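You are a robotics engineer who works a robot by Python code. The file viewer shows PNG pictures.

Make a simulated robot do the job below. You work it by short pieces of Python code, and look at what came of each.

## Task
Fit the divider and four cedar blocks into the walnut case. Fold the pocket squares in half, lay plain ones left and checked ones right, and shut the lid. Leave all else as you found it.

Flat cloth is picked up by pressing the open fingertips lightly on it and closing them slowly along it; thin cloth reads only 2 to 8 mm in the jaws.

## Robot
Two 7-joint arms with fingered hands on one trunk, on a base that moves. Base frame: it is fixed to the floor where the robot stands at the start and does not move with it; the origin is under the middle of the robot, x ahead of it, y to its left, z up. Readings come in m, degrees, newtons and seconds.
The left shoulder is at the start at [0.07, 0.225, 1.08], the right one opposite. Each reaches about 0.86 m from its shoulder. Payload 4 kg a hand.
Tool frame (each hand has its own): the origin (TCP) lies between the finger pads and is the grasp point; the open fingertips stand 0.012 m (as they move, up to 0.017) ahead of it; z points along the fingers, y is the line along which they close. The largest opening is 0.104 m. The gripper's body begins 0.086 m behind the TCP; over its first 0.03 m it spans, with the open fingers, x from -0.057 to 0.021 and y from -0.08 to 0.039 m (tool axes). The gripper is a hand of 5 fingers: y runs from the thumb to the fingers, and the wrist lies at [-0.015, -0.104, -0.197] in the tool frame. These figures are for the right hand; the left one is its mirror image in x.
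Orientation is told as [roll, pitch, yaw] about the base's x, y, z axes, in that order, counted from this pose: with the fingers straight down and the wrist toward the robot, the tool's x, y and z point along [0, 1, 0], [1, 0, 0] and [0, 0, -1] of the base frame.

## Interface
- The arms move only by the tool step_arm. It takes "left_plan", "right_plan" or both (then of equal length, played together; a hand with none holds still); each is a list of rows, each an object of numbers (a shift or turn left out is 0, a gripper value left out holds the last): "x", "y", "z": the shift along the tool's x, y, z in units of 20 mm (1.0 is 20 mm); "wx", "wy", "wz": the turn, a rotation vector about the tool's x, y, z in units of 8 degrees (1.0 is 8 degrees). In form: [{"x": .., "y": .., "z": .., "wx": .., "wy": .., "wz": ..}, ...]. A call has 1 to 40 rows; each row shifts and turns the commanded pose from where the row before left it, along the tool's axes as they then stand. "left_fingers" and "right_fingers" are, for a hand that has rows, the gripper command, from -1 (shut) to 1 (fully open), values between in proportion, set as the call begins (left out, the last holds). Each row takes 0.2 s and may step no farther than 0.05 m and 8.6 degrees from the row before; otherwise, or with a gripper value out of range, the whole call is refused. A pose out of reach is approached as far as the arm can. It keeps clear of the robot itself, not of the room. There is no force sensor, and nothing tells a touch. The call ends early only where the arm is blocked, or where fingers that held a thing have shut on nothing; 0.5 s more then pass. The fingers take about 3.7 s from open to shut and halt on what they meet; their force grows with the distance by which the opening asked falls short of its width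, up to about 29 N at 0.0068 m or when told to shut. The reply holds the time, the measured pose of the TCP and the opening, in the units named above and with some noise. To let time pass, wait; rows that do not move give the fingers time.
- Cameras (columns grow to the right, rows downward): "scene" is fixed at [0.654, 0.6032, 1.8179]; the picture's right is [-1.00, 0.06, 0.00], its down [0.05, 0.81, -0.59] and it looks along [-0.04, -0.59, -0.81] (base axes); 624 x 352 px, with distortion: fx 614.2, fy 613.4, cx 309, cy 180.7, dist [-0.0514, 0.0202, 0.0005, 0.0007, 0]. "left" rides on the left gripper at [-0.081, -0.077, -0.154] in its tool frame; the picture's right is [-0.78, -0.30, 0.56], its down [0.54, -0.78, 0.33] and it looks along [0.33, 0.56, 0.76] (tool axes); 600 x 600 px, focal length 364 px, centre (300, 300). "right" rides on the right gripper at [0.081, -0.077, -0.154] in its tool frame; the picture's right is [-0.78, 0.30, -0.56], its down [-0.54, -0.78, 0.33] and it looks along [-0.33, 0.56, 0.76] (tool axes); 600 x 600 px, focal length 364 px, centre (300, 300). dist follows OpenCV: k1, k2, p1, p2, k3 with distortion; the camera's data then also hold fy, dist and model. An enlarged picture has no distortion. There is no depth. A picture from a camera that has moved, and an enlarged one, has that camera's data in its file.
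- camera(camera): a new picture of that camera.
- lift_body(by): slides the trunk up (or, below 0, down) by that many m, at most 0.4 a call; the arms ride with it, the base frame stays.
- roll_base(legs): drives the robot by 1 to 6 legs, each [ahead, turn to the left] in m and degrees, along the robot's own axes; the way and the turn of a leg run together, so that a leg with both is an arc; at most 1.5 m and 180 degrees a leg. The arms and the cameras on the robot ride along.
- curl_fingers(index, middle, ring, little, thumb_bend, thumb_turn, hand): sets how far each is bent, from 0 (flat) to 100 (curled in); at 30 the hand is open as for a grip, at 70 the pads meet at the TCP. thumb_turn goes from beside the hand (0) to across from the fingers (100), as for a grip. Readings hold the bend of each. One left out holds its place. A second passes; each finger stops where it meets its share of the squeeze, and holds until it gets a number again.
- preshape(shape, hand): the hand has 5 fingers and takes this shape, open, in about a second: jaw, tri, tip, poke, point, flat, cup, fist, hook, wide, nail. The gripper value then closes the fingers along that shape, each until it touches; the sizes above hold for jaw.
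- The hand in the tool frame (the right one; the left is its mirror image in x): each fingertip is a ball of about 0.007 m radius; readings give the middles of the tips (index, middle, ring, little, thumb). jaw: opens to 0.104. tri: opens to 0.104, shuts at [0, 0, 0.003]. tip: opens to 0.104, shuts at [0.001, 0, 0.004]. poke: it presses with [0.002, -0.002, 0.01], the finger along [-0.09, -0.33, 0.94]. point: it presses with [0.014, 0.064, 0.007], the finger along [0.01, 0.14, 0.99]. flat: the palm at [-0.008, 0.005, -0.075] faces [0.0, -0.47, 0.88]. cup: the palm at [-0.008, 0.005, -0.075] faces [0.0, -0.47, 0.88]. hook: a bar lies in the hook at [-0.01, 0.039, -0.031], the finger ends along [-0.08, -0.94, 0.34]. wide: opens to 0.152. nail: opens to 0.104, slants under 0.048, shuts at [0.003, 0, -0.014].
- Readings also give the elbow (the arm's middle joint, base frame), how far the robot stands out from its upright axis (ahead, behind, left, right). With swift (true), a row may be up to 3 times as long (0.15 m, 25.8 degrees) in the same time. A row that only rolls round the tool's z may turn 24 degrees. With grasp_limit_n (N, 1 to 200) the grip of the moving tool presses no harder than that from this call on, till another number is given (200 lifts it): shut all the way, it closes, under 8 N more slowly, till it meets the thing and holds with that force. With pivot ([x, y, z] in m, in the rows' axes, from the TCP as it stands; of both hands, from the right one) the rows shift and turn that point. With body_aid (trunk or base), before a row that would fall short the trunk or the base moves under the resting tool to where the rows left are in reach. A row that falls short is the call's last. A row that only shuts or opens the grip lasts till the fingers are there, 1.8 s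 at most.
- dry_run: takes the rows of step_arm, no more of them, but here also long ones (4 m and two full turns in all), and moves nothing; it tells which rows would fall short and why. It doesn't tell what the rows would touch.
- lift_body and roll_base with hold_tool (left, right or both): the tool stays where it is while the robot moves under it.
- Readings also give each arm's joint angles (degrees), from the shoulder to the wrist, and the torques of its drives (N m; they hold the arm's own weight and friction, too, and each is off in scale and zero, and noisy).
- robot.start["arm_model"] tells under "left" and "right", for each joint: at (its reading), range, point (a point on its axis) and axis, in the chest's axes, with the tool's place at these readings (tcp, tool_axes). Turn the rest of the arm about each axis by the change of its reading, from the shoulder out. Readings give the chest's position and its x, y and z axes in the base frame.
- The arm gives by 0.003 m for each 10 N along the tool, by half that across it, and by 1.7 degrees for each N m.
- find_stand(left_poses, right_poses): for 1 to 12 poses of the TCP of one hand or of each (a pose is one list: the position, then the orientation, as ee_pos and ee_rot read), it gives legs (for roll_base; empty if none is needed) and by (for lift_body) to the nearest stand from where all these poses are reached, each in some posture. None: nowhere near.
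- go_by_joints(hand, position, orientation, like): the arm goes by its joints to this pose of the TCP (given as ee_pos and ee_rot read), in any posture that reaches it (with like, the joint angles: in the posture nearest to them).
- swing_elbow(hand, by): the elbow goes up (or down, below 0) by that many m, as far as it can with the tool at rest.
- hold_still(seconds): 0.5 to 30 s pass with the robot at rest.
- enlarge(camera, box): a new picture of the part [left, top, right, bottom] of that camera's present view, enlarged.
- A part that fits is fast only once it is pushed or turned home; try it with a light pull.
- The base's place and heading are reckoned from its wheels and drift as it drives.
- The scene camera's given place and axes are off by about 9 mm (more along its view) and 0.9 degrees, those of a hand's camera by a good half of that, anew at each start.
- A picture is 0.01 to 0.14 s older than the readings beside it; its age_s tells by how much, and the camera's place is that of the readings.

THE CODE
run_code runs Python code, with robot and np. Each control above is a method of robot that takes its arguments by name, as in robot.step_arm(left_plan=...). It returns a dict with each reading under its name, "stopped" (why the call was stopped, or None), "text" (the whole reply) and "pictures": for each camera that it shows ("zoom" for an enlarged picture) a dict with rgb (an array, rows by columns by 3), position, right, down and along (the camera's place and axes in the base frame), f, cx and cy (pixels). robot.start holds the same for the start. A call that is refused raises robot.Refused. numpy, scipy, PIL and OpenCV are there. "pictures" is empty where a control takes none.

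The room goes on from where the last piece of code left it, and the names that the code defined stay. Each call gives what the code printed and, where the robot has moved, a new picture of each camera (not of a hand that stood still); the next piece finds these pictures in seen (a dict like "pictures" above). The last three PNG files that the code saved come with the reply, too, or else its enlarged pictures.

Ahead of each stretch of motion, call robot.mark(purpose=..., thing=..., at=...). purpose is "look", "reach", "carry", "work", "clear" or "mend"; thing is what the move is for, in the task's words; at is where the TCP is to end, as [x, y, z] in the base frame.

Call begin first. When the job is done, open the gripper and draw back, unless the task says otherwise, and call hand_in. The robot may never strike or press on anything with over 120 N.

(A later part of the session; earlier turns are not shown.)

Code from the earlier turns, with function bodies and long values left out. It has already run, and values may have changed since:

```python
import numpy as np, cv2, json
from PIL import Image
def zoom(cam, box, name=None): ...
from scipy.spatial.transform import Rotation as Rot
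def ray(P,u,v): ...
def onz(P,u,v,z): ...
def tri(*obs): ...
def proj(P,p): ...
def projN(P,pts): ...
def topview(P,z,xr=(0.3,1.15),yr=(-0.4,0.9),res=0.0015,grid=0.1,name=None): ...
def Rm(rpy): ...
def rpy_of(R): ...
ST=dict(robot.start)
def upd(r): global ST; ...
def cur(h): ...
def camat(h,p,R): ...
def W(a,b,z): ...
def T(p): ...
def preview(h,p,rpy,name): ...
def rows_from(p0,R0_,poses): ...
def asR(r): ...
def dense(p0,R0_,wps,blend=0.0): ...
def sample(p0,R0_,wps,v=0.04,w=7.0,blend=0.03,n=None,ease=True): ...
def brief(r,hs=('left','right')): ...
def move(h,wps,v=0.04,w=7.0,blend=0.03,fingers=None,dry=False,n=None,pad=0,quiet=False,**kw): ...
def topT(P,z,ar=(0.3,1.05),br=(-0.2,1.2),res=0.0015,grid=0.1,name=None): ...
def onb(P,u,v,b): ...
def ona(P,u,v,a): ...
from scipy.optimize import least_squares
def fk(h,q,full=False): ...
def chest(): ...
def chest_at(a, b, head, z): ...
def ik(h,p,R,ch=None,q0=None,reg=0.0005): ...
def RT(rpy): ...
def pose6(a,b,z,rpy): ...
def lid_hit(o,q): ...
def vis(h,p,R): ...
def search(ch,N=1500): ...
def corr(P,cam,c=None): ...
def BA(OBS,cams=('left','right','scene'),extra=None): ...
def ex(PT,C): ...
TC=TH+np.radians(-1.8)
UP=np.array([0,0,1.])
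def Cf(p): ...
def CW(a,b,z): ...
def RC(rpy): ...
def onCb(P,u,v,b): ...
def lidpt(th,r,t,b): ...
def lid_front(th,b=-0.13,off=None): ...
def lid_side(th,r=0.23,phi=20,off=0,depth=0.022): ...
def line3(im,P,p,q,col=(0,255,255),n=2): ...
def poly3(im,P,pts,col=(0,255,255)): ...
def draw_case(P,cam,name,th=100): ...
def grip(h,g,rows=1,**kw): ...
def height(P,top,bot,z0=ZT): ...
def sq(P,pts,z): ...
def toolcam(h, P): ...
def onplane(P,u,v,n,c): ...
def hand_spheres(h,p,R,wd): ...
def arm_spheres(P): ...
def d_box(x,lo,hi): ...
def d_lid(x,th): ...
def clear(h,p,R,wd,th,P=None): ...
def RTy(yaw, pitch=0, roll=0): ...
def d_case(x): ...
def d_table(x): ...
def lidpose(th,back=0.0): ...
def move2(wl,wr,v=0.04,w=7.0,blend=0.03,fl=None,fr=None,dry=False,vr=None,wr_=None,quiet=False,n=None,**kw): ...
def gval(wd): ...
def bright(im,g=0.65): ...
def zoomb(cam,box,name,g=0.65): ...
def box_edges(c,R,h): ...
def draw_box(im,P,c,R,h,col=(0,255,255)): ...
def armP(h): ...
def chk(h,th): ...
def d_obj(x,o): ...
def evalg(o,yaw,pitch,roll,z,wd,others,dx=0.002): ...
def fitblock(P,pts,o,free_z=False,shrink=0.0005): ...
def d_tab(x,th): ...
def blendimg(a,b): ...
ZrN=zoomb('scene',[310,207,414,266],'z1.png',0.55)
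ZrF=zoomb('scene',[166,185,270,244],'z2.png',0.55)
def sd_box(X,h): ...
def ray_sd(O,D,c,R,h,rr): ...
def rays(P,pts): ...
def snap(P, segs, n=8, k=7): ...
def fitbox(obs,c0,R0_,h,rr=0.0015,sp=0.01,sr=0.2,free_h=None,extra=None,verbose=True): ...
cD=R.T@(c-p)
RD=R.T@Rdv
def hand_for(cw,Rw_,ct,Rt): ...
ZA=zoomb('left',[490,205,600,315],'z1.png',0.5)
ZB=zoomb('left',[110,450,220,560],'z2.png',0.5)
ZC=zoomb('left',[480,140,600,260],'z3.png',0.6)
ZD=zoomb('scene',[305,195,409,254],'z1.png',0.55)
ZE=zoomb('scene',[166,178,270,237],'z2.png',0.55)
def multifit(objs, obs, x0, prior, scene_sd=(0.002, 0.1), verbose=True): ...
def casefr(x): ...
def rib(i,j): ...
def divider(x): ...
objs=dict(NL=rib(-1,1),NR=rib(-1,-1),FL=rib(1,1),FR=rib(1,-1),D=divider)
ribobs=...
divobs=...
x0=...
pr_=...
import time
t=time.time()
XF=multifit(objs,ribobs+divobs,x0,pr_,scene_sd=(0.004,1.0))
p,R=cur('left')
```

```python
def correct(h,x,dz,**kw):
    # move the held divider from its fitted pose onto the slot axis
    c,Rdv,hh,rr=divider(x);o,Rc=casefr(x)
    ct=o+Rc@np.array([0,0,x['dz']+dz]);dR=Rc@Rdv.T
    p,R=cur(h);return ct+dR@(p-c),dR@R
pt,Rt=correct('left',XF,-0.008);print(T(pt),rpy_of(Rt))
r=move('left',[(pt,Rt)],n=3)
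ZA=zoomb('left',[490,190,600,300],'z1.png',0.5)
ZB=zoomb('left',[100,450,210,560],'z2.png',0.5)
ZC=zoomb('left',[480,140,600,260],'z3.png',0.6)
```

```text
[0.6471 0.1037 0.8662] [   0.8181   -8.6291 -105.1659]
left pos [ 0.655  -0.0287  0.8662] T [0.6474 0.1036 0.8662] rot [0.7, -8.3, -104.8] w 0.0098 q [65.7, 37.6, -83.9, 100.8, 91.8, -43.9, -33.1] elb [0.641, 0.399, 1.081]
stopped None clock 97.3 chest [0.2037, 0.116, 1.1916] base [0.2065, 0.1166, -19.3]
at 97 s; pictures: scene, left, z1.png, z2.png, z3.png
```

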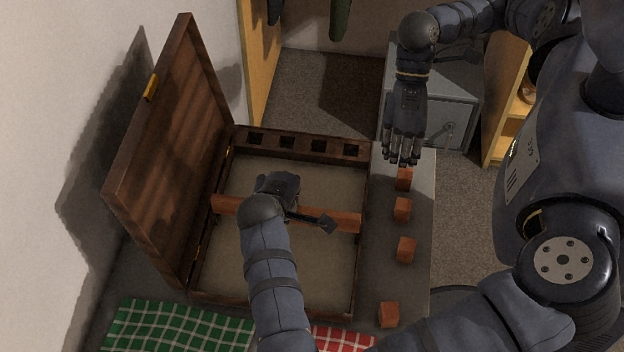

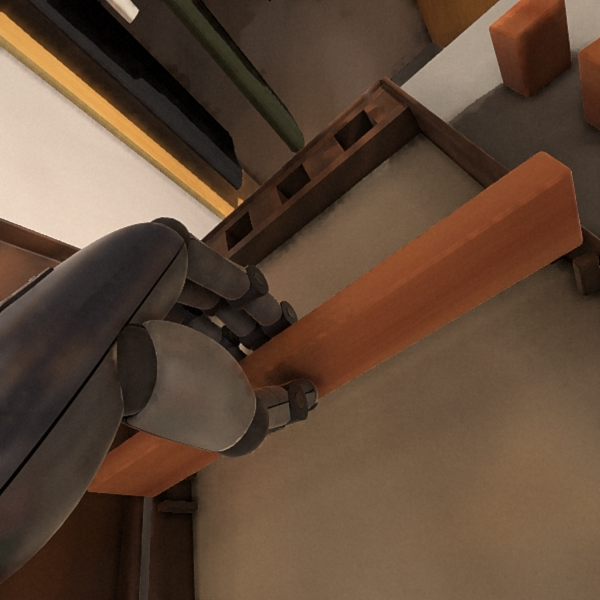

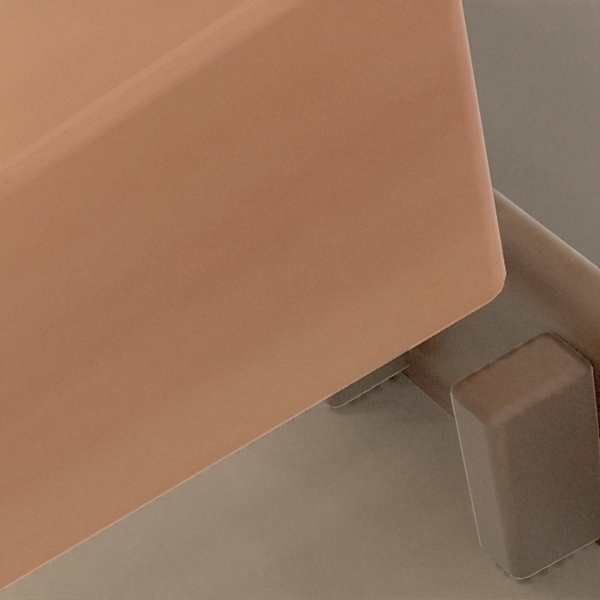

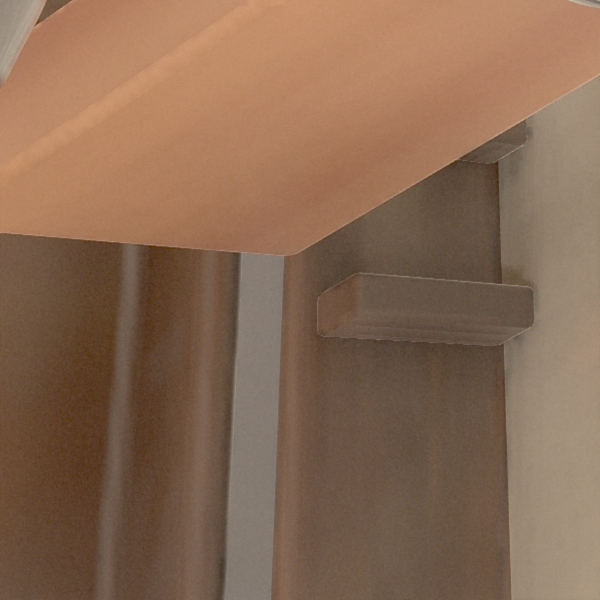

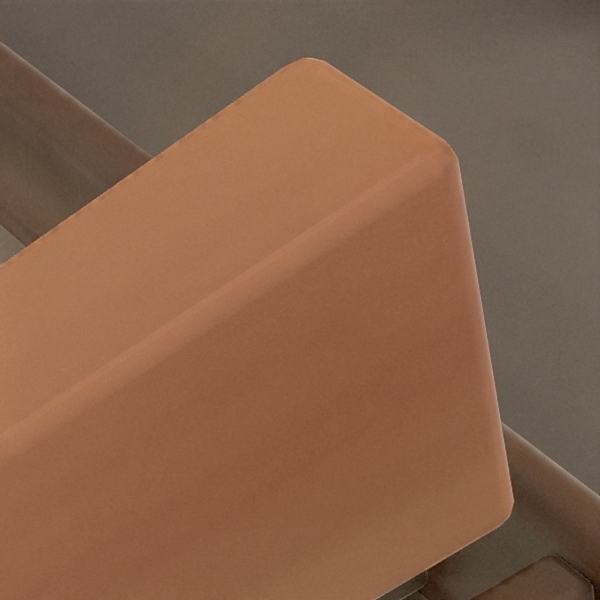

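```python
ribobs2=[('NL','left',ZA,snap(ZA,[((456,384),(540,335)),((557,335),(587,359)),((594,375),(598,440)),((596,541),(530,577)),((506,574),(483,552)),((476,535),(452,400))],4,4),1.5e-4),
('NR','left',ZA,snap(ZA,[((405,368),(344,404))],4,4),1.5e-4),
('FL','left',ZB,snap(ZB,[((323,291),(352,274)),((368,273),(524,286)),((534,295),(534,318)),((492,345),(328,337)),((317,328),(317,302))],4,4),1.5e-4),
('FR','left',ZB,snap(ZB,[((465,160),(488,162)),((498,160),(521,147)),((527,138),(527,125))],3,4),1.5e-4)]
divobs2=[('D','left',ZC,snap(ZC,[((5,260),(294,64)),((328,64),(440,138)),((460,170),(511,495)),((497,529),(385,594))],5,5),1e-4),
('D','left',ZA,snap(ZA,[((486,304),(8,583))],5,5),1e-4),
('D','left',ZB,snap(ZB,[((8,233),(272,254)),((308,247),(592,77))],5,5),1e-4)]
x1=dict(XF,dz=0.8637,drx=0,dry=0,drz=0,da=0,db=0)
pr2=dict(pr_,IL=0.0002,dl=0.0002,rl=.0002,rt=.0002,rh=.0002,gap=.0002,dt=.0002,dh=.0003)
X2=multifit(objs,ribobs2+divobs2,x1,pr2)
print(ST['left_fingertips'])
```

```text
NL rms mm 0.10;  NR rms mm 0.05;  FL rms mm 0.08;  FR rms mm 0.26;  D rms mm 0.05;
  scene shift [0. 0. 0.] [0. 0. 0.]
{'ca': (-0.1472, 0.0001), 'cb': (-0.0002, 0.0001), 'cyaw': (0.0821, 0.0154), 'rl': (0.008, 0.0001), 'rt': (0.0048, 0.0001), 'rh': (0.0277, 0.0001), 'IL': (0.2839, 0.0002), 'gap': (0.0181, 0.0001), 'rz': (0.8355, 0.0002), 'da': (0.0, 0.0002), 'db': (-0.0001, 0.0003), 'dz': (0.8637, 0.0003), 'drx': (-0.1425, 0.2383), 'dry': (0.4776, 0.1958), 'drz': (-0.6099, 0.1113), 'dl': (0.2802, 0.0002), 'dt': (0.0156, 0.0002), 'dh': (0.0456, 0.0002), 'drr': (0.0015, 0.0003)}
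[[-0.0066, 0.0102, 0.0032], [0.0095, 0.0109, 0.0035], [0.027, 0.0134, -0.0011], [0.0433, 0.0125, -0.013], [0.0004, -0.0163, 0.0036]]
at 97 s; pictures: none, as the robot has not moved
```

```python
from scipy.spatial import ConvexHull
def hull_segs(P,c,R,h,rr,minlen=18,trim=0.18):
    V,E=box_edges(c,R,h-rr*0.3);U=np.array([proj(P,v) for v in V]);hv=ConvexHull(U).vertices;H,Wd=P['rgb'].shape[:2];out=[]
    for i in range(len(hv)):
        a,b=U[hv[i]],U[hv[(i+1)%len(hv)]];L_=np.linalg.norm(b-a)
        if L_<minlen: continue
        t=np.linspace(0,1,400);m=min(trim,18/L_);X=a+np.outer(t,b-a)
        ok=(t>m)&(t<1-m)&(X[:,0]>10)&(X[:,0]<Wd-10)&(X[:,1]>10)&(X[:,1]<H-10)
        if ok.sum()>2 and np.linalg.norm(X[ok][0]-X[ok][-1])>10: out.append((X[ok][0],X[ok][-1]))
    return out
def measure_div(Xp,dzg):
    A=zoom('left',[490,170,600,290]);B=zoom('left',[90,445,200,555]);Cc=zoom('left',[480,140,600,260])
    A=dict(A,rgb=bright(A['rgb'],.5));B=dict(B,rgb=bright(B['rgb'],.5))
    x=dict(Xp,dz=dzg,da=0,db=0,drx=0,dry=0,drz=0)
    for k in(12,5):
        obs=[]
        for nm,P in(('NL',A),('FL',B),('D',Cc),('D',B)):
            sg=hull_segs(corr(P,'left'),*objs[nm](x))
            if nm=='D' and P is B: sg=[s for s in sg if (s[0][1]+s[1][1])/2>120]
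            obs.append((nm,'left',P,snap(P,sg,4,k*(2 if nm=='D' and k>5 else 1)),1.2e-4))
        x=multifit(objs,obs,x,pr2,verbose=(k==5))
    for i,P in enumerate((A,B,Cc)):
        im=P['rgb'].copy()
        for nm,cam,Q,pts,sg in obs:
            if Q is P:
                for u,v in pts: cv2.circle(im,(int(round(u)),int(round(v))),2,(0,255,0),-1)
        Image.fromarray(im).save('z%d.png'%(i+1))
    return x
pt,Rt=correct('left',X2,-0.003)
r=move('left',[(pt,Rt)],n=2)
X3=measure_div(X2,0.8607)
```

```text
left pos [ 0.655  -0.0286  0.8627] T [0.6474 0.1037 0.8627] rot [1.2, -8.3, -104.3] w 0.0098 q [65.4, 37.7, -84.3, 101.2, 90.3, -43.1, -32.0] elb [0.64, 0.399, 1.08]
stopped None clock 98.1 chest [0.2037, 0.1162, 1.1916] base [0.2065, 0.1166, -19.3]
  NL rms mm 0.17;  FL rms mm 0.14;  D rms mm 0.02;
  scene shift [0. 0. 0.] [0. 0. 0.]
{'ca': (-0.1472, 0.0001), 'cb': (-0.0004, 0.0001), 'cyaw': (0.0646, 0.0175), 'rl': (0.008, 0.0001), 'rt': (0.0048, 0.0001), 'rh': (0.0284, 0.0001), 'IL': (0.2839, 0.0002), 'gap': (0.0181, 0.0002), 'rz': (0.8354, 0.0001), 'da': (-0.0001, 0.0003), 'db': (0.0001, 0.0003), 'dz': (0.8603, 0.0003), 'drx': (-0.1546, 0.2535), 'dry': (0.0029, 0.2202), 'drz': (-0.0559, 0.1264), 'dl': (0.2802, 0.0002), 'dt': (0.0156, 0.0002), 'dh': (0.0456, 0.0002), 'drr': (0.0015, 0.0003)}
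at 98 s; pictures: scene, left, z1.png, z2.png, z3.png
```

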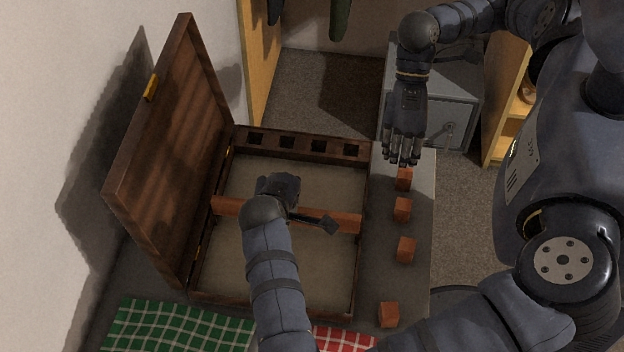

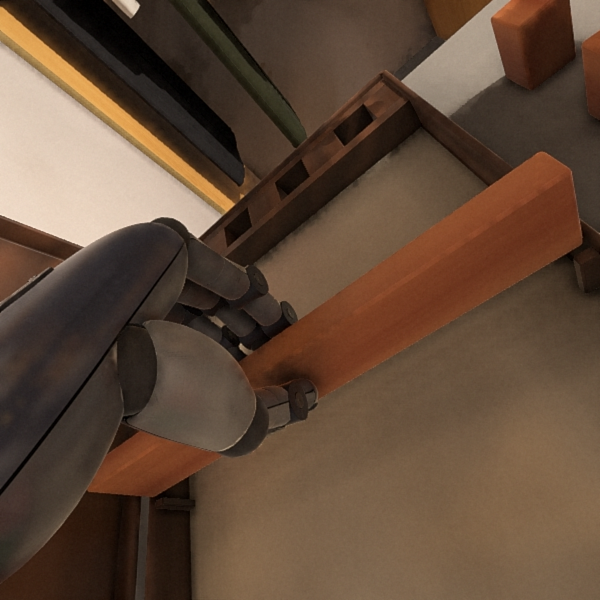

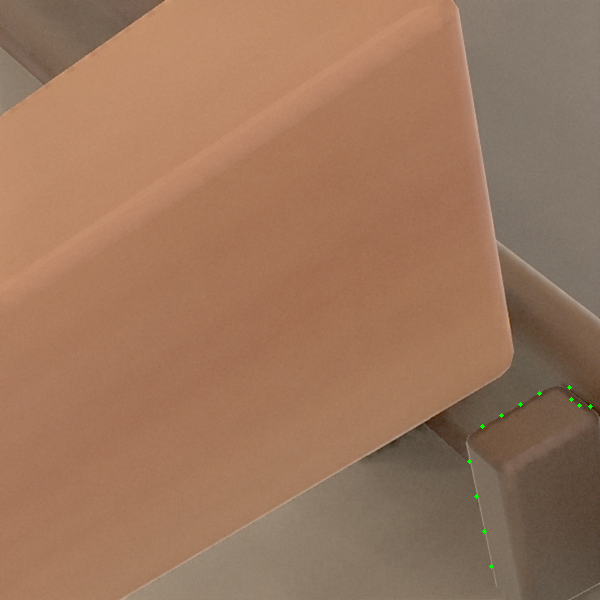

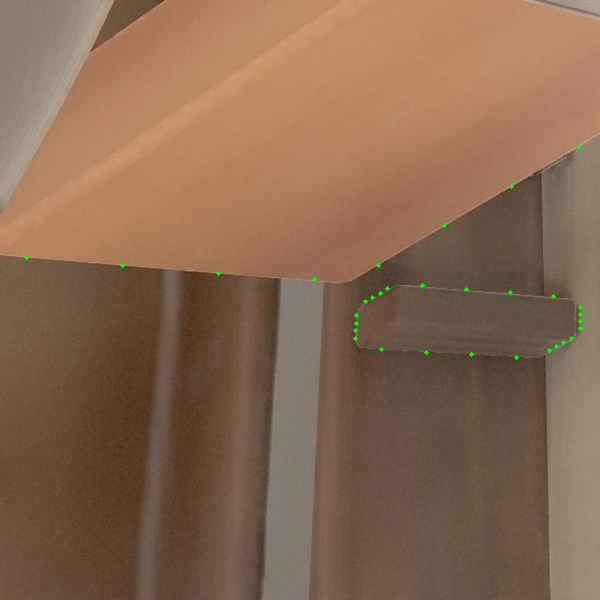

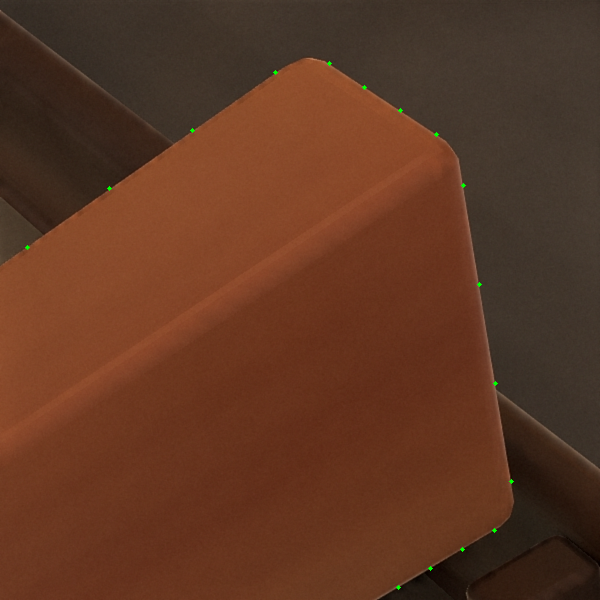

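```python
robot.mark(purpose='work',thing='divider',at=[float(x) for x in cur('left')[0]-UP*0.03])
p,R=cur('left');q0=ST['left_joint torques']
r=move('left',[(p-UP*0.012,R)],v=0.004);print(q0,r['left_joint torques'])
Cc=zoomb('left',[480,140,600,260],'z1.png',0.55);B=zoomb('left',[90,445,200,555],'z2.png',0.5)
```

```text
left pos [ 0.6546 -0.0287  0.8518] T [0.647  0.1035 0.8518] rot [1.2, -8.3, -104.4] w 0.0102 q [64.3, 37.3, -84.5, 100.2, 90.0, -42.4, -33.1] elb [0.639, 0.398, 1.074]
stopped None clock 99.6 chest [0.2031, 0.1164, 1.1916] base [0.2065, 0.1166, -19.3]
[16.75, 1.15, 7.85, 2.56, 0.35, 0.91, 0.01] [15.74, 2.15, 6.69, 1.95, -0.16, 1.01, -0.02]
at 100 s; pictures: scene, left, z1.png, z2.png
```

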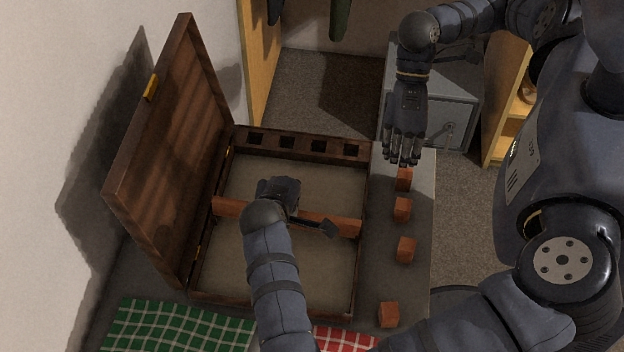

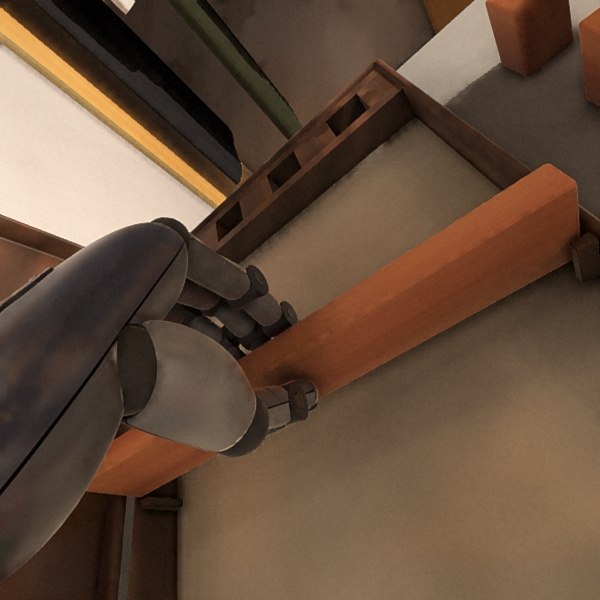

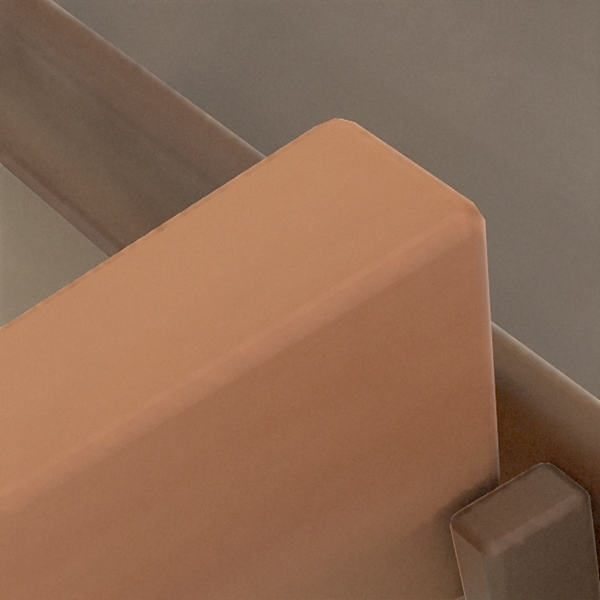

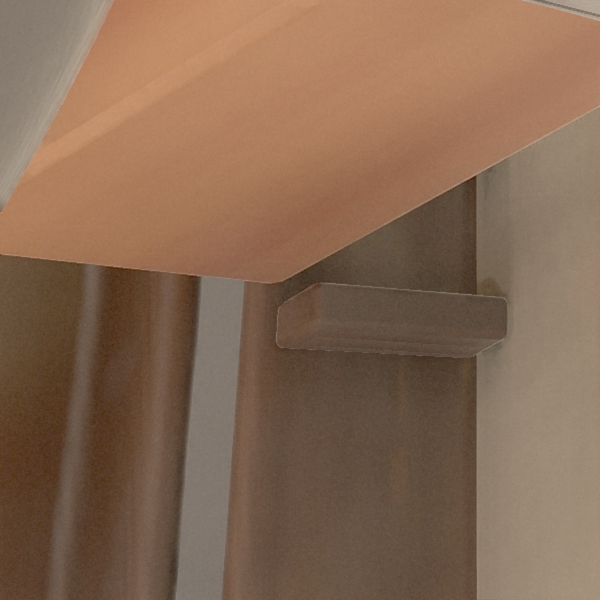

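```python
obs4=[('NL','left',Cc,snap(Cc,[((456,512),(534,466)),((555,466),(584,490)),((592,505),(598,560)),((451,535),(462,592))],4,4),1.5e-4),
('FL','left',B,snap(B,[((283,301),(310,285)),((326,283),(495,295)),((507,304),(507,328)),((462,357),(288,349)),((277,340),(277,312))],4,4),1.5e-4),
('D','left',Cc,snap(Cc,[((5,323),(322,124)),((358,124),(470,201)),((485,230),(498,475))],5,5),1e-4),
('D','left',B,snap(B,[((8,254),(258,281)),((295,274),(592,109))],5,5),1e-4)]
ZD=zoomb('scene',[305,195,409,254],'z1.png',0.55)
ZE=zoomb('scene',[166,180,270,239],'z2.png',0.55)
X4=multifit(objs,obs4,dict(X3,dz=0.85,dry=-4),dict(pr2,dry=5))
def ends(x):
    c,Rdv,hh,rr=divider(x);o,Rc=casefr(x)
    for s in(-1,1): print('end',s,'bottom',Rc.T@(c+Rdv@np.array([s*hh[0],0,-hh[2]])-o),'top',Rc.T@(c+Rdv@np.array([s*hh[0],0,hh[2]])-o),'wall',s*x['IL']/2)
ends(X4)
```

```text
NL rms mm 0.01;  FL rms mm 0.06;  D rms mm 0.01;
  scene shift [0. 0. 0.] [0. 0. 0.]
{'ca': (-0.1474, 0.0001), 'cb': (-0.0003, 0.0001), 'cyaw': (0.0905, 0.0207), 'rl': (0.0079, 0.0001), 'rt': (0.0049, 0.0001), 'rh': (0.0278, 0.0002), 'IL': (0.2839, 0.0002), 'gap': (0.0181, 0.0002), 'rz': (0.8353, 0.0001), 'da': (-0.0005, 0.0004), 'db': (0.0, 0.0004), 'dz': (0.85, 0.0004), 'drx': (0.0972, 0.2401), 'dry': (-3.4717, 0.2407), 'drz': (-0.0306, 0.1632), 'dl': (0.2802, 0.0002), 'dt': (0.0156, 0.0002), 'dh': (0.0456, 0.0003), 'drr': (0.0014, 0.0003)}
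end -1 bottom [-0.139   0.0002  0.8188] top [-0.1417  0.0001  0.8643] wall -0.1419574406802911
end 1 bottom [ 0.1407 -0.      0.8357] top [ 0.138  -0.0001  0.8813] wall 0.1419574406802911
at 100 s; pictures: z1.png, z2.png
```

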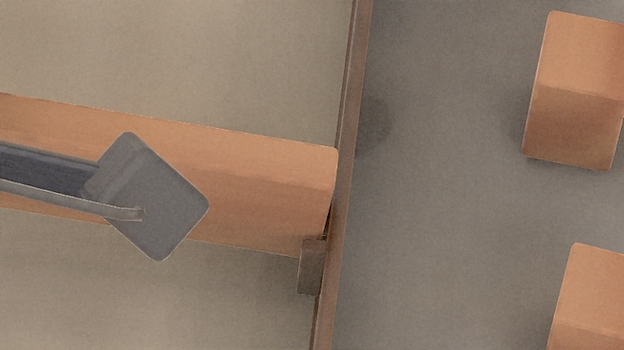

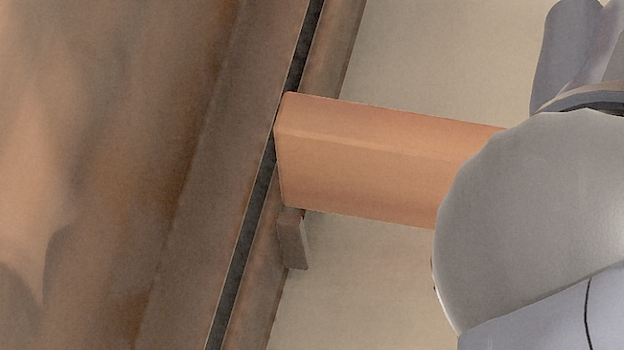

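```python
o,Rc=casefr(X4)
def loc(p): return Rc.T@(p-o)
PB=corr(B,'left')
for z in(0.8074,0.809,0.8102): print('far wall foot',z,[loc(onz(PB,u,v,z)).round(4) for u,v in snap(B,[((476,190),(476,280)),((477,380),(477,590))],2,4)][::3])
An=zoomb('left',[520,215,600,295],'z1.png',0.45)
PA=corr(ZA,'left')
for z in(0.8074,0.809): print('near wall foot',z,loc(onz(PA,410,380,z)),loc(onz(PA,447,413,z)))
print('far wall outer top edge',loc(onz(PB,244,290,0.8357)),loc(onz(PB,226,590,0.8357)))
Bn=zoomb('left',[115,480,175,540],'z2.png',0.45)
```

```text
far wall foot 0.8074 [array([ 0.1407, -0.0057,  0.8074]), array([0.1407, 0.0381, 0.8074])]
far wall foot 0.809 [array([ 0.1386, -0.0048,  0.809 ]), array([0.1386, 0.0386, 0.809 ])]
far wall foot 0.8102 [array([ 0.1371, -0.0041,  0.8102]), array([0.1371, 0.039 , 0.8102])]
near wall foot 0.8074 [-0.1405 -0.0081  0.8074] [-0.1404 -0.0034  0.8074]
near wall foot 0.809 [-0.14   -0.0072  0.809 ] [-0.14   -0.0026  0.809 ]
far wall outer top edge [0.1477 0.0055 0.8357] [0.147  0.0367 0.8357]
at 100 s; pictures: z1.png, z2.png
```

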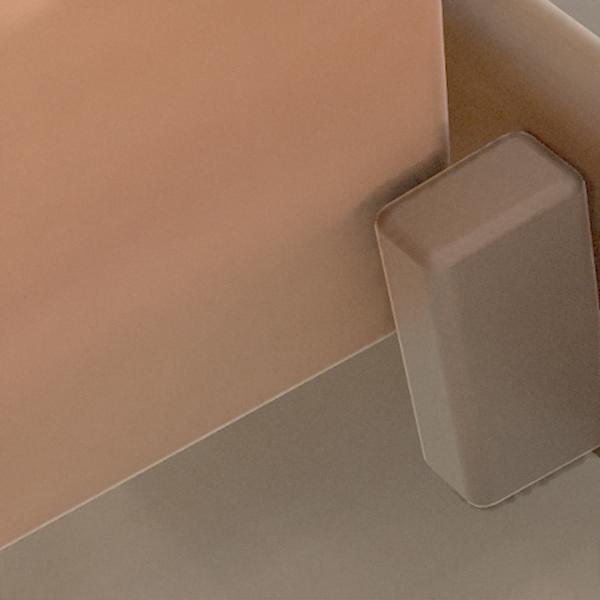

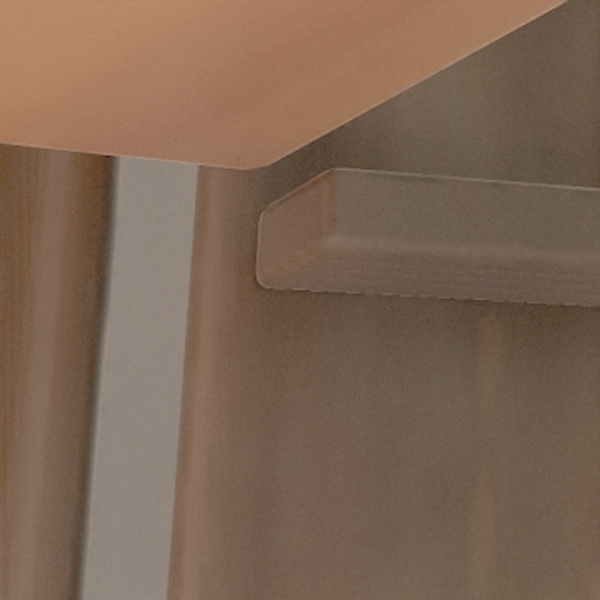

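```python
robot.mark(purpose='work',thing='divider',at=[float(x) for x in cur('left')[0]-UP*0.019])
p,R=cur('left');o,Rc=casefr(X4)
sh=-Rc[:,0]*0.0012
piv=o+Rc@np.array([-0.14,0,0.835])+sh
dR=Rot.from_rotvec(Rc[:,1]*np.radians(2.2)).as_matrix()
rows=rows_from(p,R,[(p+sh,R),(p+sh,R)]+[(piv+Rot.from_rotvec(Rc[:,1]*np.radians(a)).as_matrix()@(p+sh-piv),Rot.from_rotvec(Rc[:,1]*np.radians(a)).as_matrix()@R) for a in(0.7,1.4,2.2)])
r=upd(robot.step_arm(left_plan=rows));brief(r,('left',))
Cc=zoomb('left',[480,140,600,260],'z1.png',0.55);B=zoomb('left',[90,445,200,555],'z2.png',0.5)
```

```text
left pos [ 0.6544 -0.0282  0.8476] T [0.6467 0.104  0.8476] rot [-0.8, -8.3, -104.2] w 0.0104 q [63.6, 36.8, -84.0, 98.5, 92.7, -43.4, -35.0] elb [0.638, 0.396, 1.071]
stopped None clock 101.1 chest [0.2035, 0.1166, 1.1916] base [0.2065, 0.1166, -19.3]
at 101 s; pictures: scene, left, z1.png, z2.png
```

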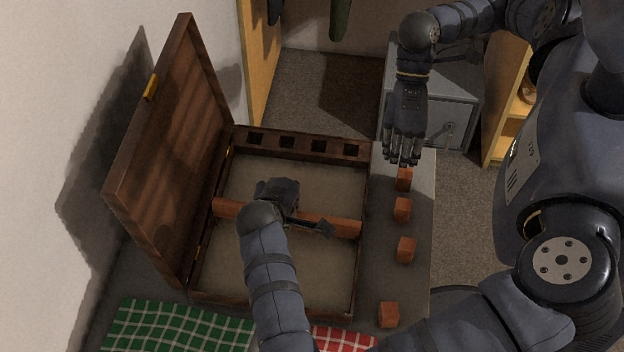

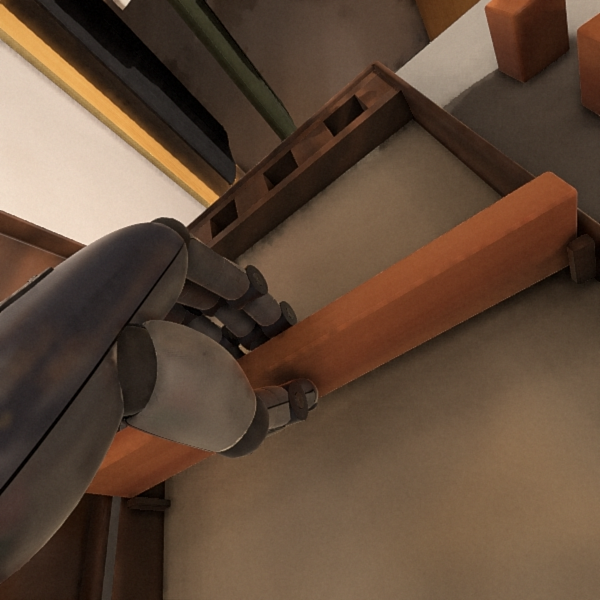

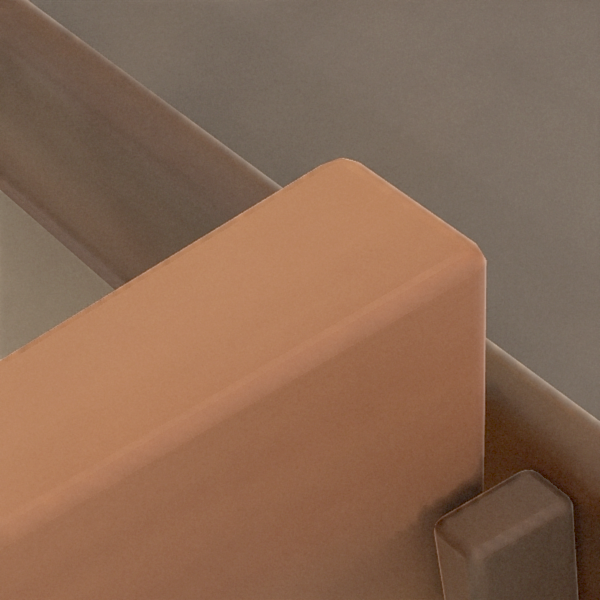

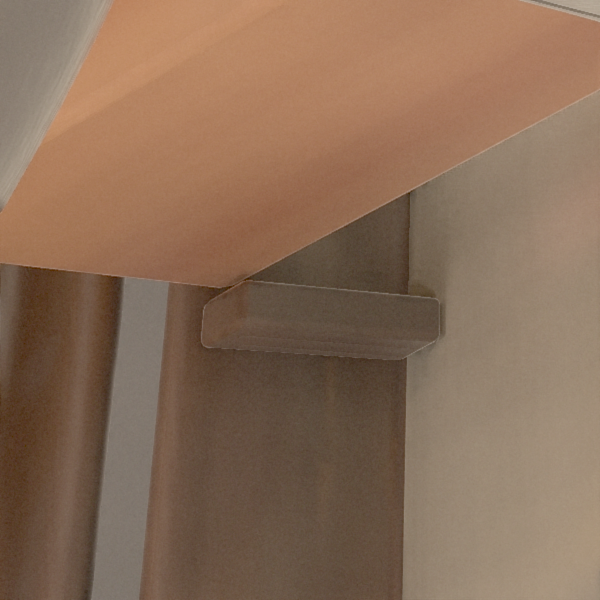

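```python
obs5=[('NL','left',Cc,snap(Cc,[((440,517),(518,473)),((538,474),(566,497)),((573,510),(577,592)),((434,540),(443,592))],4,4),1.5e-4),
('FL','left',B,snap(B,[((207,302),(222,292)),((262,281),(428,295)),((440,305),(440,332)),((395,359),(214,348)),((202,340),(203,312))],4,4),1.5e-4),
('D','left',Cc,snap(Cc,[((5,355),(322,164)),((360,164),(470,241)),((485,270),(482,480))],5,5),1e-4),
('D','left',B,snap(B,[((8,264),(205,286)),((250,275),(592,92))],5,5),1e-4)]
X5=multifit(objs,obs5,dict(X4,dz=0.845,dry=-4),dict(pr2,dry=5));ends(X5)
ZE=zoomb('scene',[166,180,270,239],'z2.png',0.55)
Bn=zoomb('left',[105,480,165,540],'z1.png',0.45)
print(ST['left_joint torques'])
```

```text
NL rms mm 0.02;  FL rms mm 0.04;  D rms mm 0.05;
  scene shift [0. 0. 0.] [0. 0. 0.]
{'ca': (-0.1472, 0.0001), 'cb': (-0.0002, 0.0001), 'cyaw': (0.1282, 0.0204), 'rl': (0.0079, 0.0001), 'rt': (0.0049, 0.0001), 'rh': (0.0282, 0.0002), 'IL': (0.2839, 0.0002), 'gap': (0.0181, 0.0002), 'rz': (0.8351, 0.0001), 'da': (-0.0006, 0.0004), 'db': (0.0002, 0.0004), 'dz': (0.8463, 0.0004), 'drx': (-0.6512, 0.3203), 'dry': (-3.7503, 0.2923), 'drz': (0.1827, 0.1885), 'dl': (0.2802, 0.0002), 'dt': (0.0156, 0.0002), 'dh': (0.0456, 0.0003), 'drr': (0.0014, 0.0003)}
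end -1 bottom [-0.1389 -0.0005  0.8144] top [-0.1419 -0.      0.8598] wall -0.14194734251688423
end 1 bottom [0.1407 0.0005 0.8327] top [0.1377 0.001  0.8782] wall 0.14194734251688423
[14.78, 2.04, 5.96, 2.4, 0.25, 0.7, -0.03]
at 101 s; pictures: z2.png, z1.png
```

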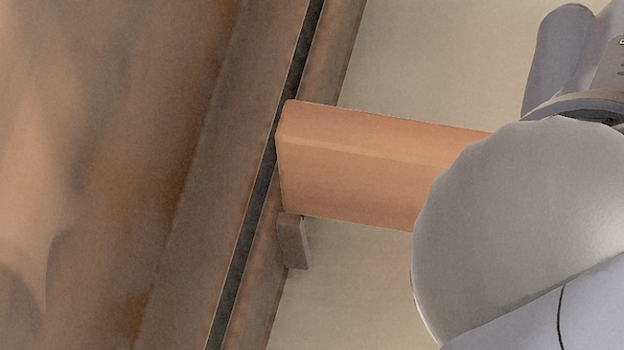

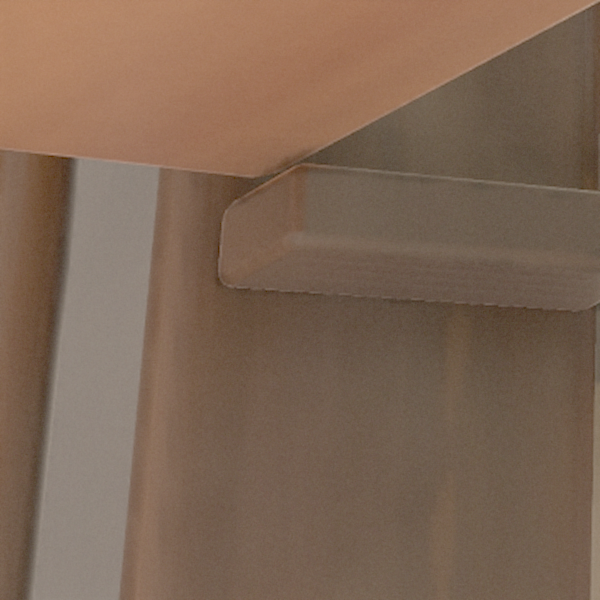

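```python
p,R=cur('left');o,Rc=casefr(X5)
r=move('left',[(p-UP*0.0175-Rc[:,0]*0.0002,Rot.from_rotvec(Rc[:,1]*np.radians(1.0)).as_matrix()@R)],v=0.003,pad=2);print(r['left_joint torques'],r['left_fingertips'])
Cc=zoomb('left',[480,140,600,260],'z1.png',0.55);B=zoomb('left',[70,445,180,555],'z2.png',0.5)
ZE=zoomb('scene',[200,185,380,255],'z3.png',0.55)
```

```text
left pos [ 0.6548 -0.0287  0.8319] T [0.6472 0.1036 0.8319] rot [-1.7, -8.5, -104.0] w 0.0108 q [62.8, 36.0, -85.1, 96.2, 94.4, -42.1, -37.4] elb [0.637, 0.392, 1.065]
stopped None clock 103.1 chest [0.2032, 0.1167, 1.1912] base [0.2065, 0.1166, -19.3]
[13.78, 0.99, 4.65, 2.37, 0.09, 0.52, -0.01] [[-0.0058, 0.0098, 0.0031], [0.0117, 0.0103, 0.0045], [0.027, 0.0134, -0.0011], [0.0421, 0.0131, -0.0129], [0.0004, -0.0163, 0.0036]]
at 103 s; pictures: scene, left, z1.png, z2.png, z3.png
```

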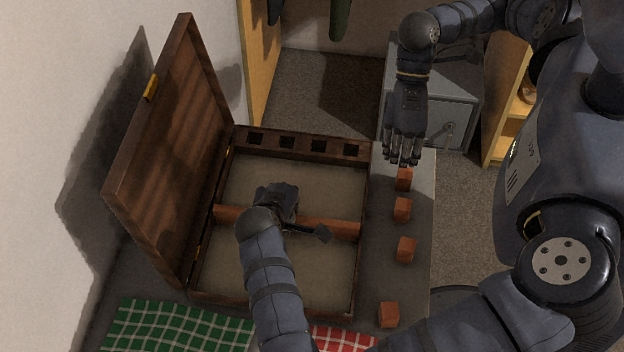

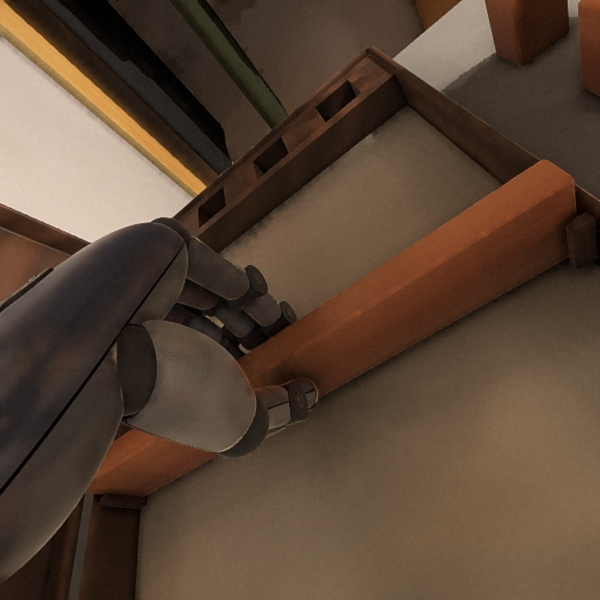

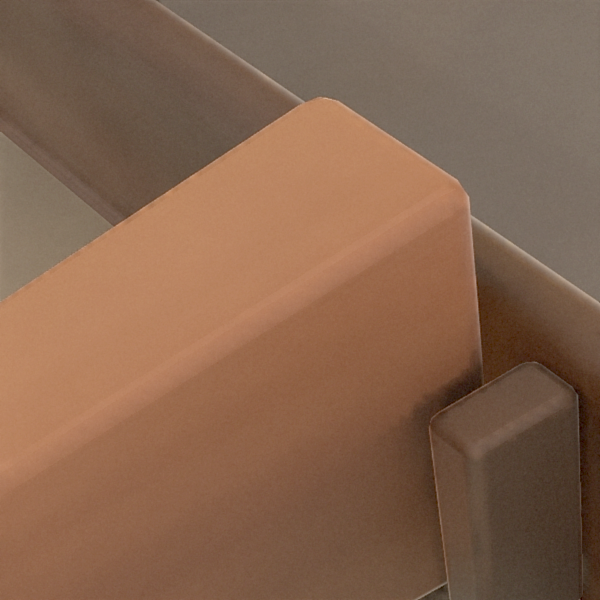

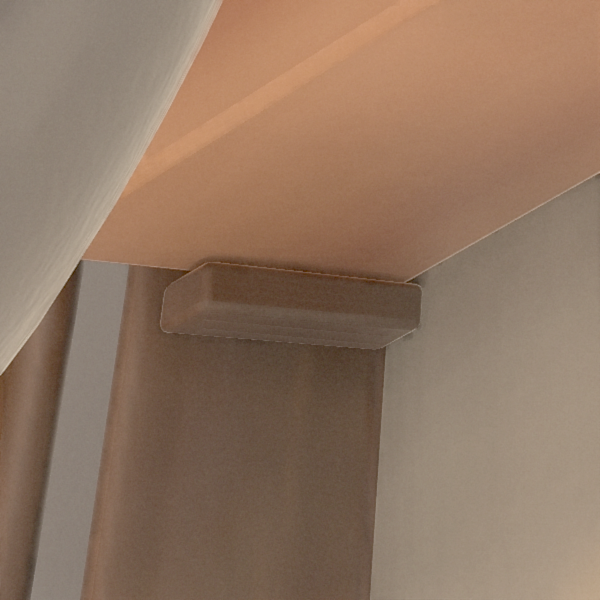

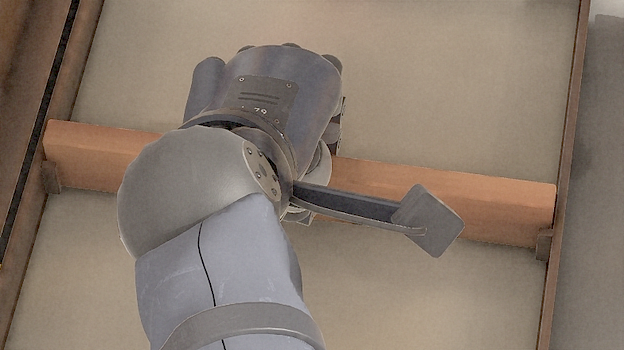

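```python
obs6=[('NL','left',Cc,snap(Cc,[((435,415),(522,364)),((542,366),(571,389)),((578,403),(583,592)),((430,435),(447,592))],4,4),1.5e-4),
('FL','left',B,snap(B,[((168,284),(200,265)),((220,263),(405,282)),((421,293),(420,320)),((375,348),(175,333)),((160,323),(162,297))],4,4),1.5e-4),
('D','left',Cc,snap(Cc,[((5,295),(302,103)),((342,103),(455,178)),((470,208),(482,375)),((441,585),(425,596))],5,5),1e-4),
('D','left',B,snap(B,[((90,261),(180,269)),((415,277),(592,177))],5,5),1e-4)]
X6=multifit(objs,obs6,dict(X5,dz=0.831,dry=-0.5),dict(pr2,dry=5));ends(X6)
o,Rc=casefr(X6);PB=corr(B,'left')
for z in(0.805,0.806,0.807): print(z,loc(onz(PB,384,355,z)),loc(onz(PB,372,595,z)))
```

```text
NL rms mm 0.05;  FL rms mm 0.11;  D rms mm 0.02;
  scene shift [0. 0. 0.] [0. 0. 0.]
{'ca': (-0.1471, 0.0001), 'cb': (-0.0003, 0.0001), 'cyaw': (0.1135, 0.0224), 'rl': (0.0078, 0.0001), 'rt': (0.0049, 0.0001), 'rh': (0.0279, 0.0002), 'IL': (0.2839, 0.0002), 'gap': (0.0181, 0.0002), 'rz': (0.8354, 0.0001), 'da': (-0.0004, 0.0004), 'db': (-0.0, 0.0004), 'dz': (0.8305, 0.0003), 'drx': (-0.0234, 0.443), 'dry': (-0.0981, 0.3775), 'drz': (0.3324, 0.2137), 'dl': (0.2802, 0.0002), 'dt': (0.0156, 0.0002), 'dh': (0.0456, 0.0003), 'drr': (0.0014, 0.0003)}
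end -1 bottom [-0.1405 -0.0009  0.8075] top [-0.1406 -0.0008  0.853 ] wall -0.14195772373462193
end 1 bottom [0.1397 0.0008 0.808 ] top [0.1396 0.0008 0.8535] wall 0.14195772373462193
0.805 [0.1442 0.0133 0.805 ] [0.1436 0.0378 0.805 ]
0.806 [0.1428 0.0138 0.806 ] [0.1422 0.0382 0.806 ]
0.807 [0.1415 0.0143 0.807 ] [0.1409 0.0385 0.807 ]
at 103 s; pictures: none, as the robot has not moved
```

```python
S_a=zoom('scene',[166,185,270,244]);S_b=zoom('scene',[305,200,409,259])
p,R=cur('left')
r=move('left',[(p-UP*0.004,R)],v=0.002,pad=1);print(r['left_joint torques'],r['left_fingertips'])
S_c=zoom('scene',[166,185,270,244]);S_d=zoom('scene',[305,200,409,259])
Image.fromarray(blendimg(S_a['rgb'],S_c['rgb'])).resize((1248,700)).save('z1.png');Image.fromarray(blendimg(S_b['rgb'],S_d['rgb'])).resize((1248,700)).save('z2.png')
```

```text
left pos [ 0.6549 -0.0285  0.8309] T [0.6473 0.1038 0.8309] rot [-1.6, -8.6, -104.0] w 0.0112 q [62.6, 36.1, -85.0, 96.0, 94.4, -42.0, -37.7] elb [0.636, 0.392, 1.0649]
stopped None clock 104.2 chest [0.2027, 0.1168, 1.1912] base [0.2065, 0.1166, -19.3]
[11.88, 1.27, 2.92, 1.72, -0.22, 0.13, -0.04] [[-0.0058, 0.0098, 0.0031], [0.0117, 0.0103, 0.0045], [0.027, 0.0134, -0.0011], [0.0421, 0.0131, -0.0129], [0.0004, -0.0168, 0.002]]
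at 104 s; pictures: scene, z1.png, z2.png
```

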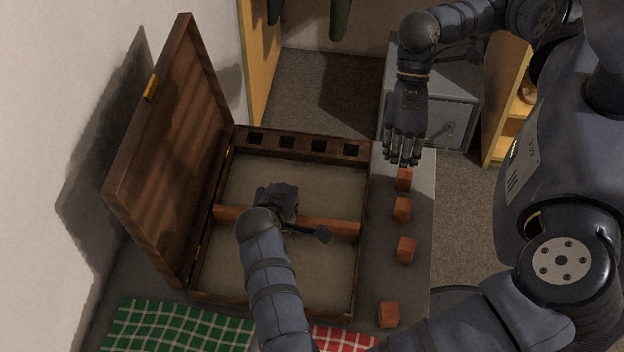

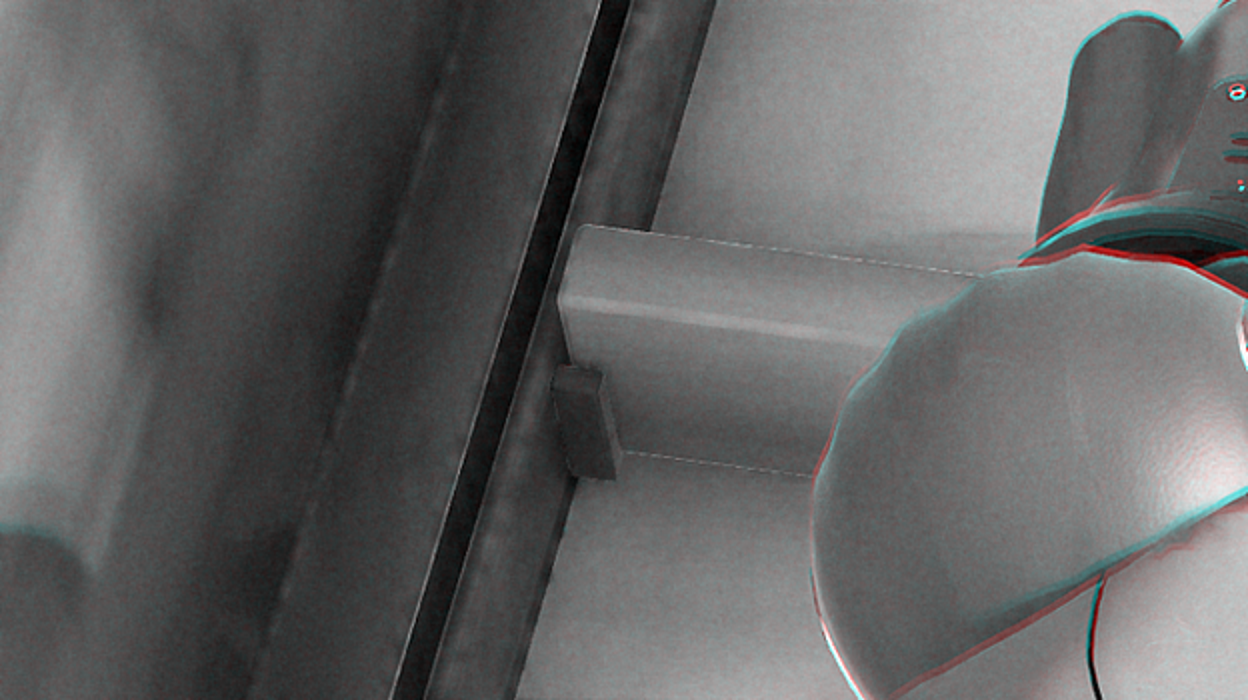

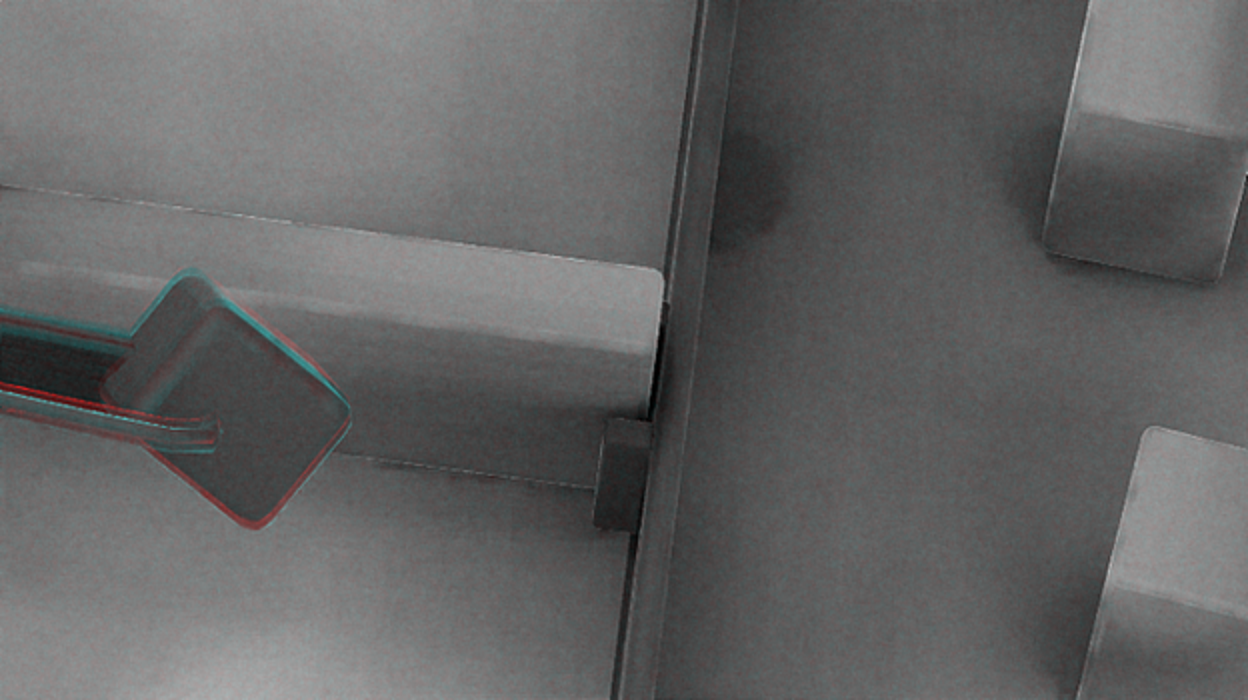

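```python
p,R=cur('left')
Rpark=RC([0,-5,-90]);ppark=W(0.67,0.41,0.96)
robot.mark(purpose='clear',thing='divider',at=[float(x) for x in ppark])
r=move('left',[(p+UP*0.004,R)],n=1,fingers=gval(0.04),pad=4)
p,R=cur('left')
r=move('left',[(p+UP*0.06,R),(W(0.66,0.25,0.95),Rpark),(ppark,Rpark)],blend=0.03,fingers=gval(0.07))
ZsB=zoomb('scene',[240,122,372,166],'z1.png',0.5)
Zr1=zoomb('right',[170,320,290,440],'z2.png',0.7)
Zr2=zoomb('right',[290,470,420,600],'z3.png',0.55)
```

```text
left pos [ 0.654  -0.0284  0.8287] T [0.6464 0.1037 0.8287] rot [-1.8, -8.5, -104.0] w 0.0398 q [62.4, 36.0, -85.1, 96.1, 94.3, -42.0, -37.7] elb [0.636, 0.392, 1.064]
stopped None clock 105.6 chest [0.2036, 0.1163, 1.1912] base [0.2065, 0.1166, -19.3]
left pos [0.7384 0.2668 0.9614] T [0.6697 0.4098 0.9614] rot [-0.2, -5.1, -103.5] w 0.0691 q [67.1, 75.6, -70.2, 98.9, 123.1, -70.6, -69.4] elb [0.537, 0.572, 1.159]
stopped None clock 108.1 chest [0.2037, 0.1165, 1.1922] base [0.2065, 0.1166, -19.3]
at 108 s; pictures: scene, left, z1.png, z2.png, z3.png
```

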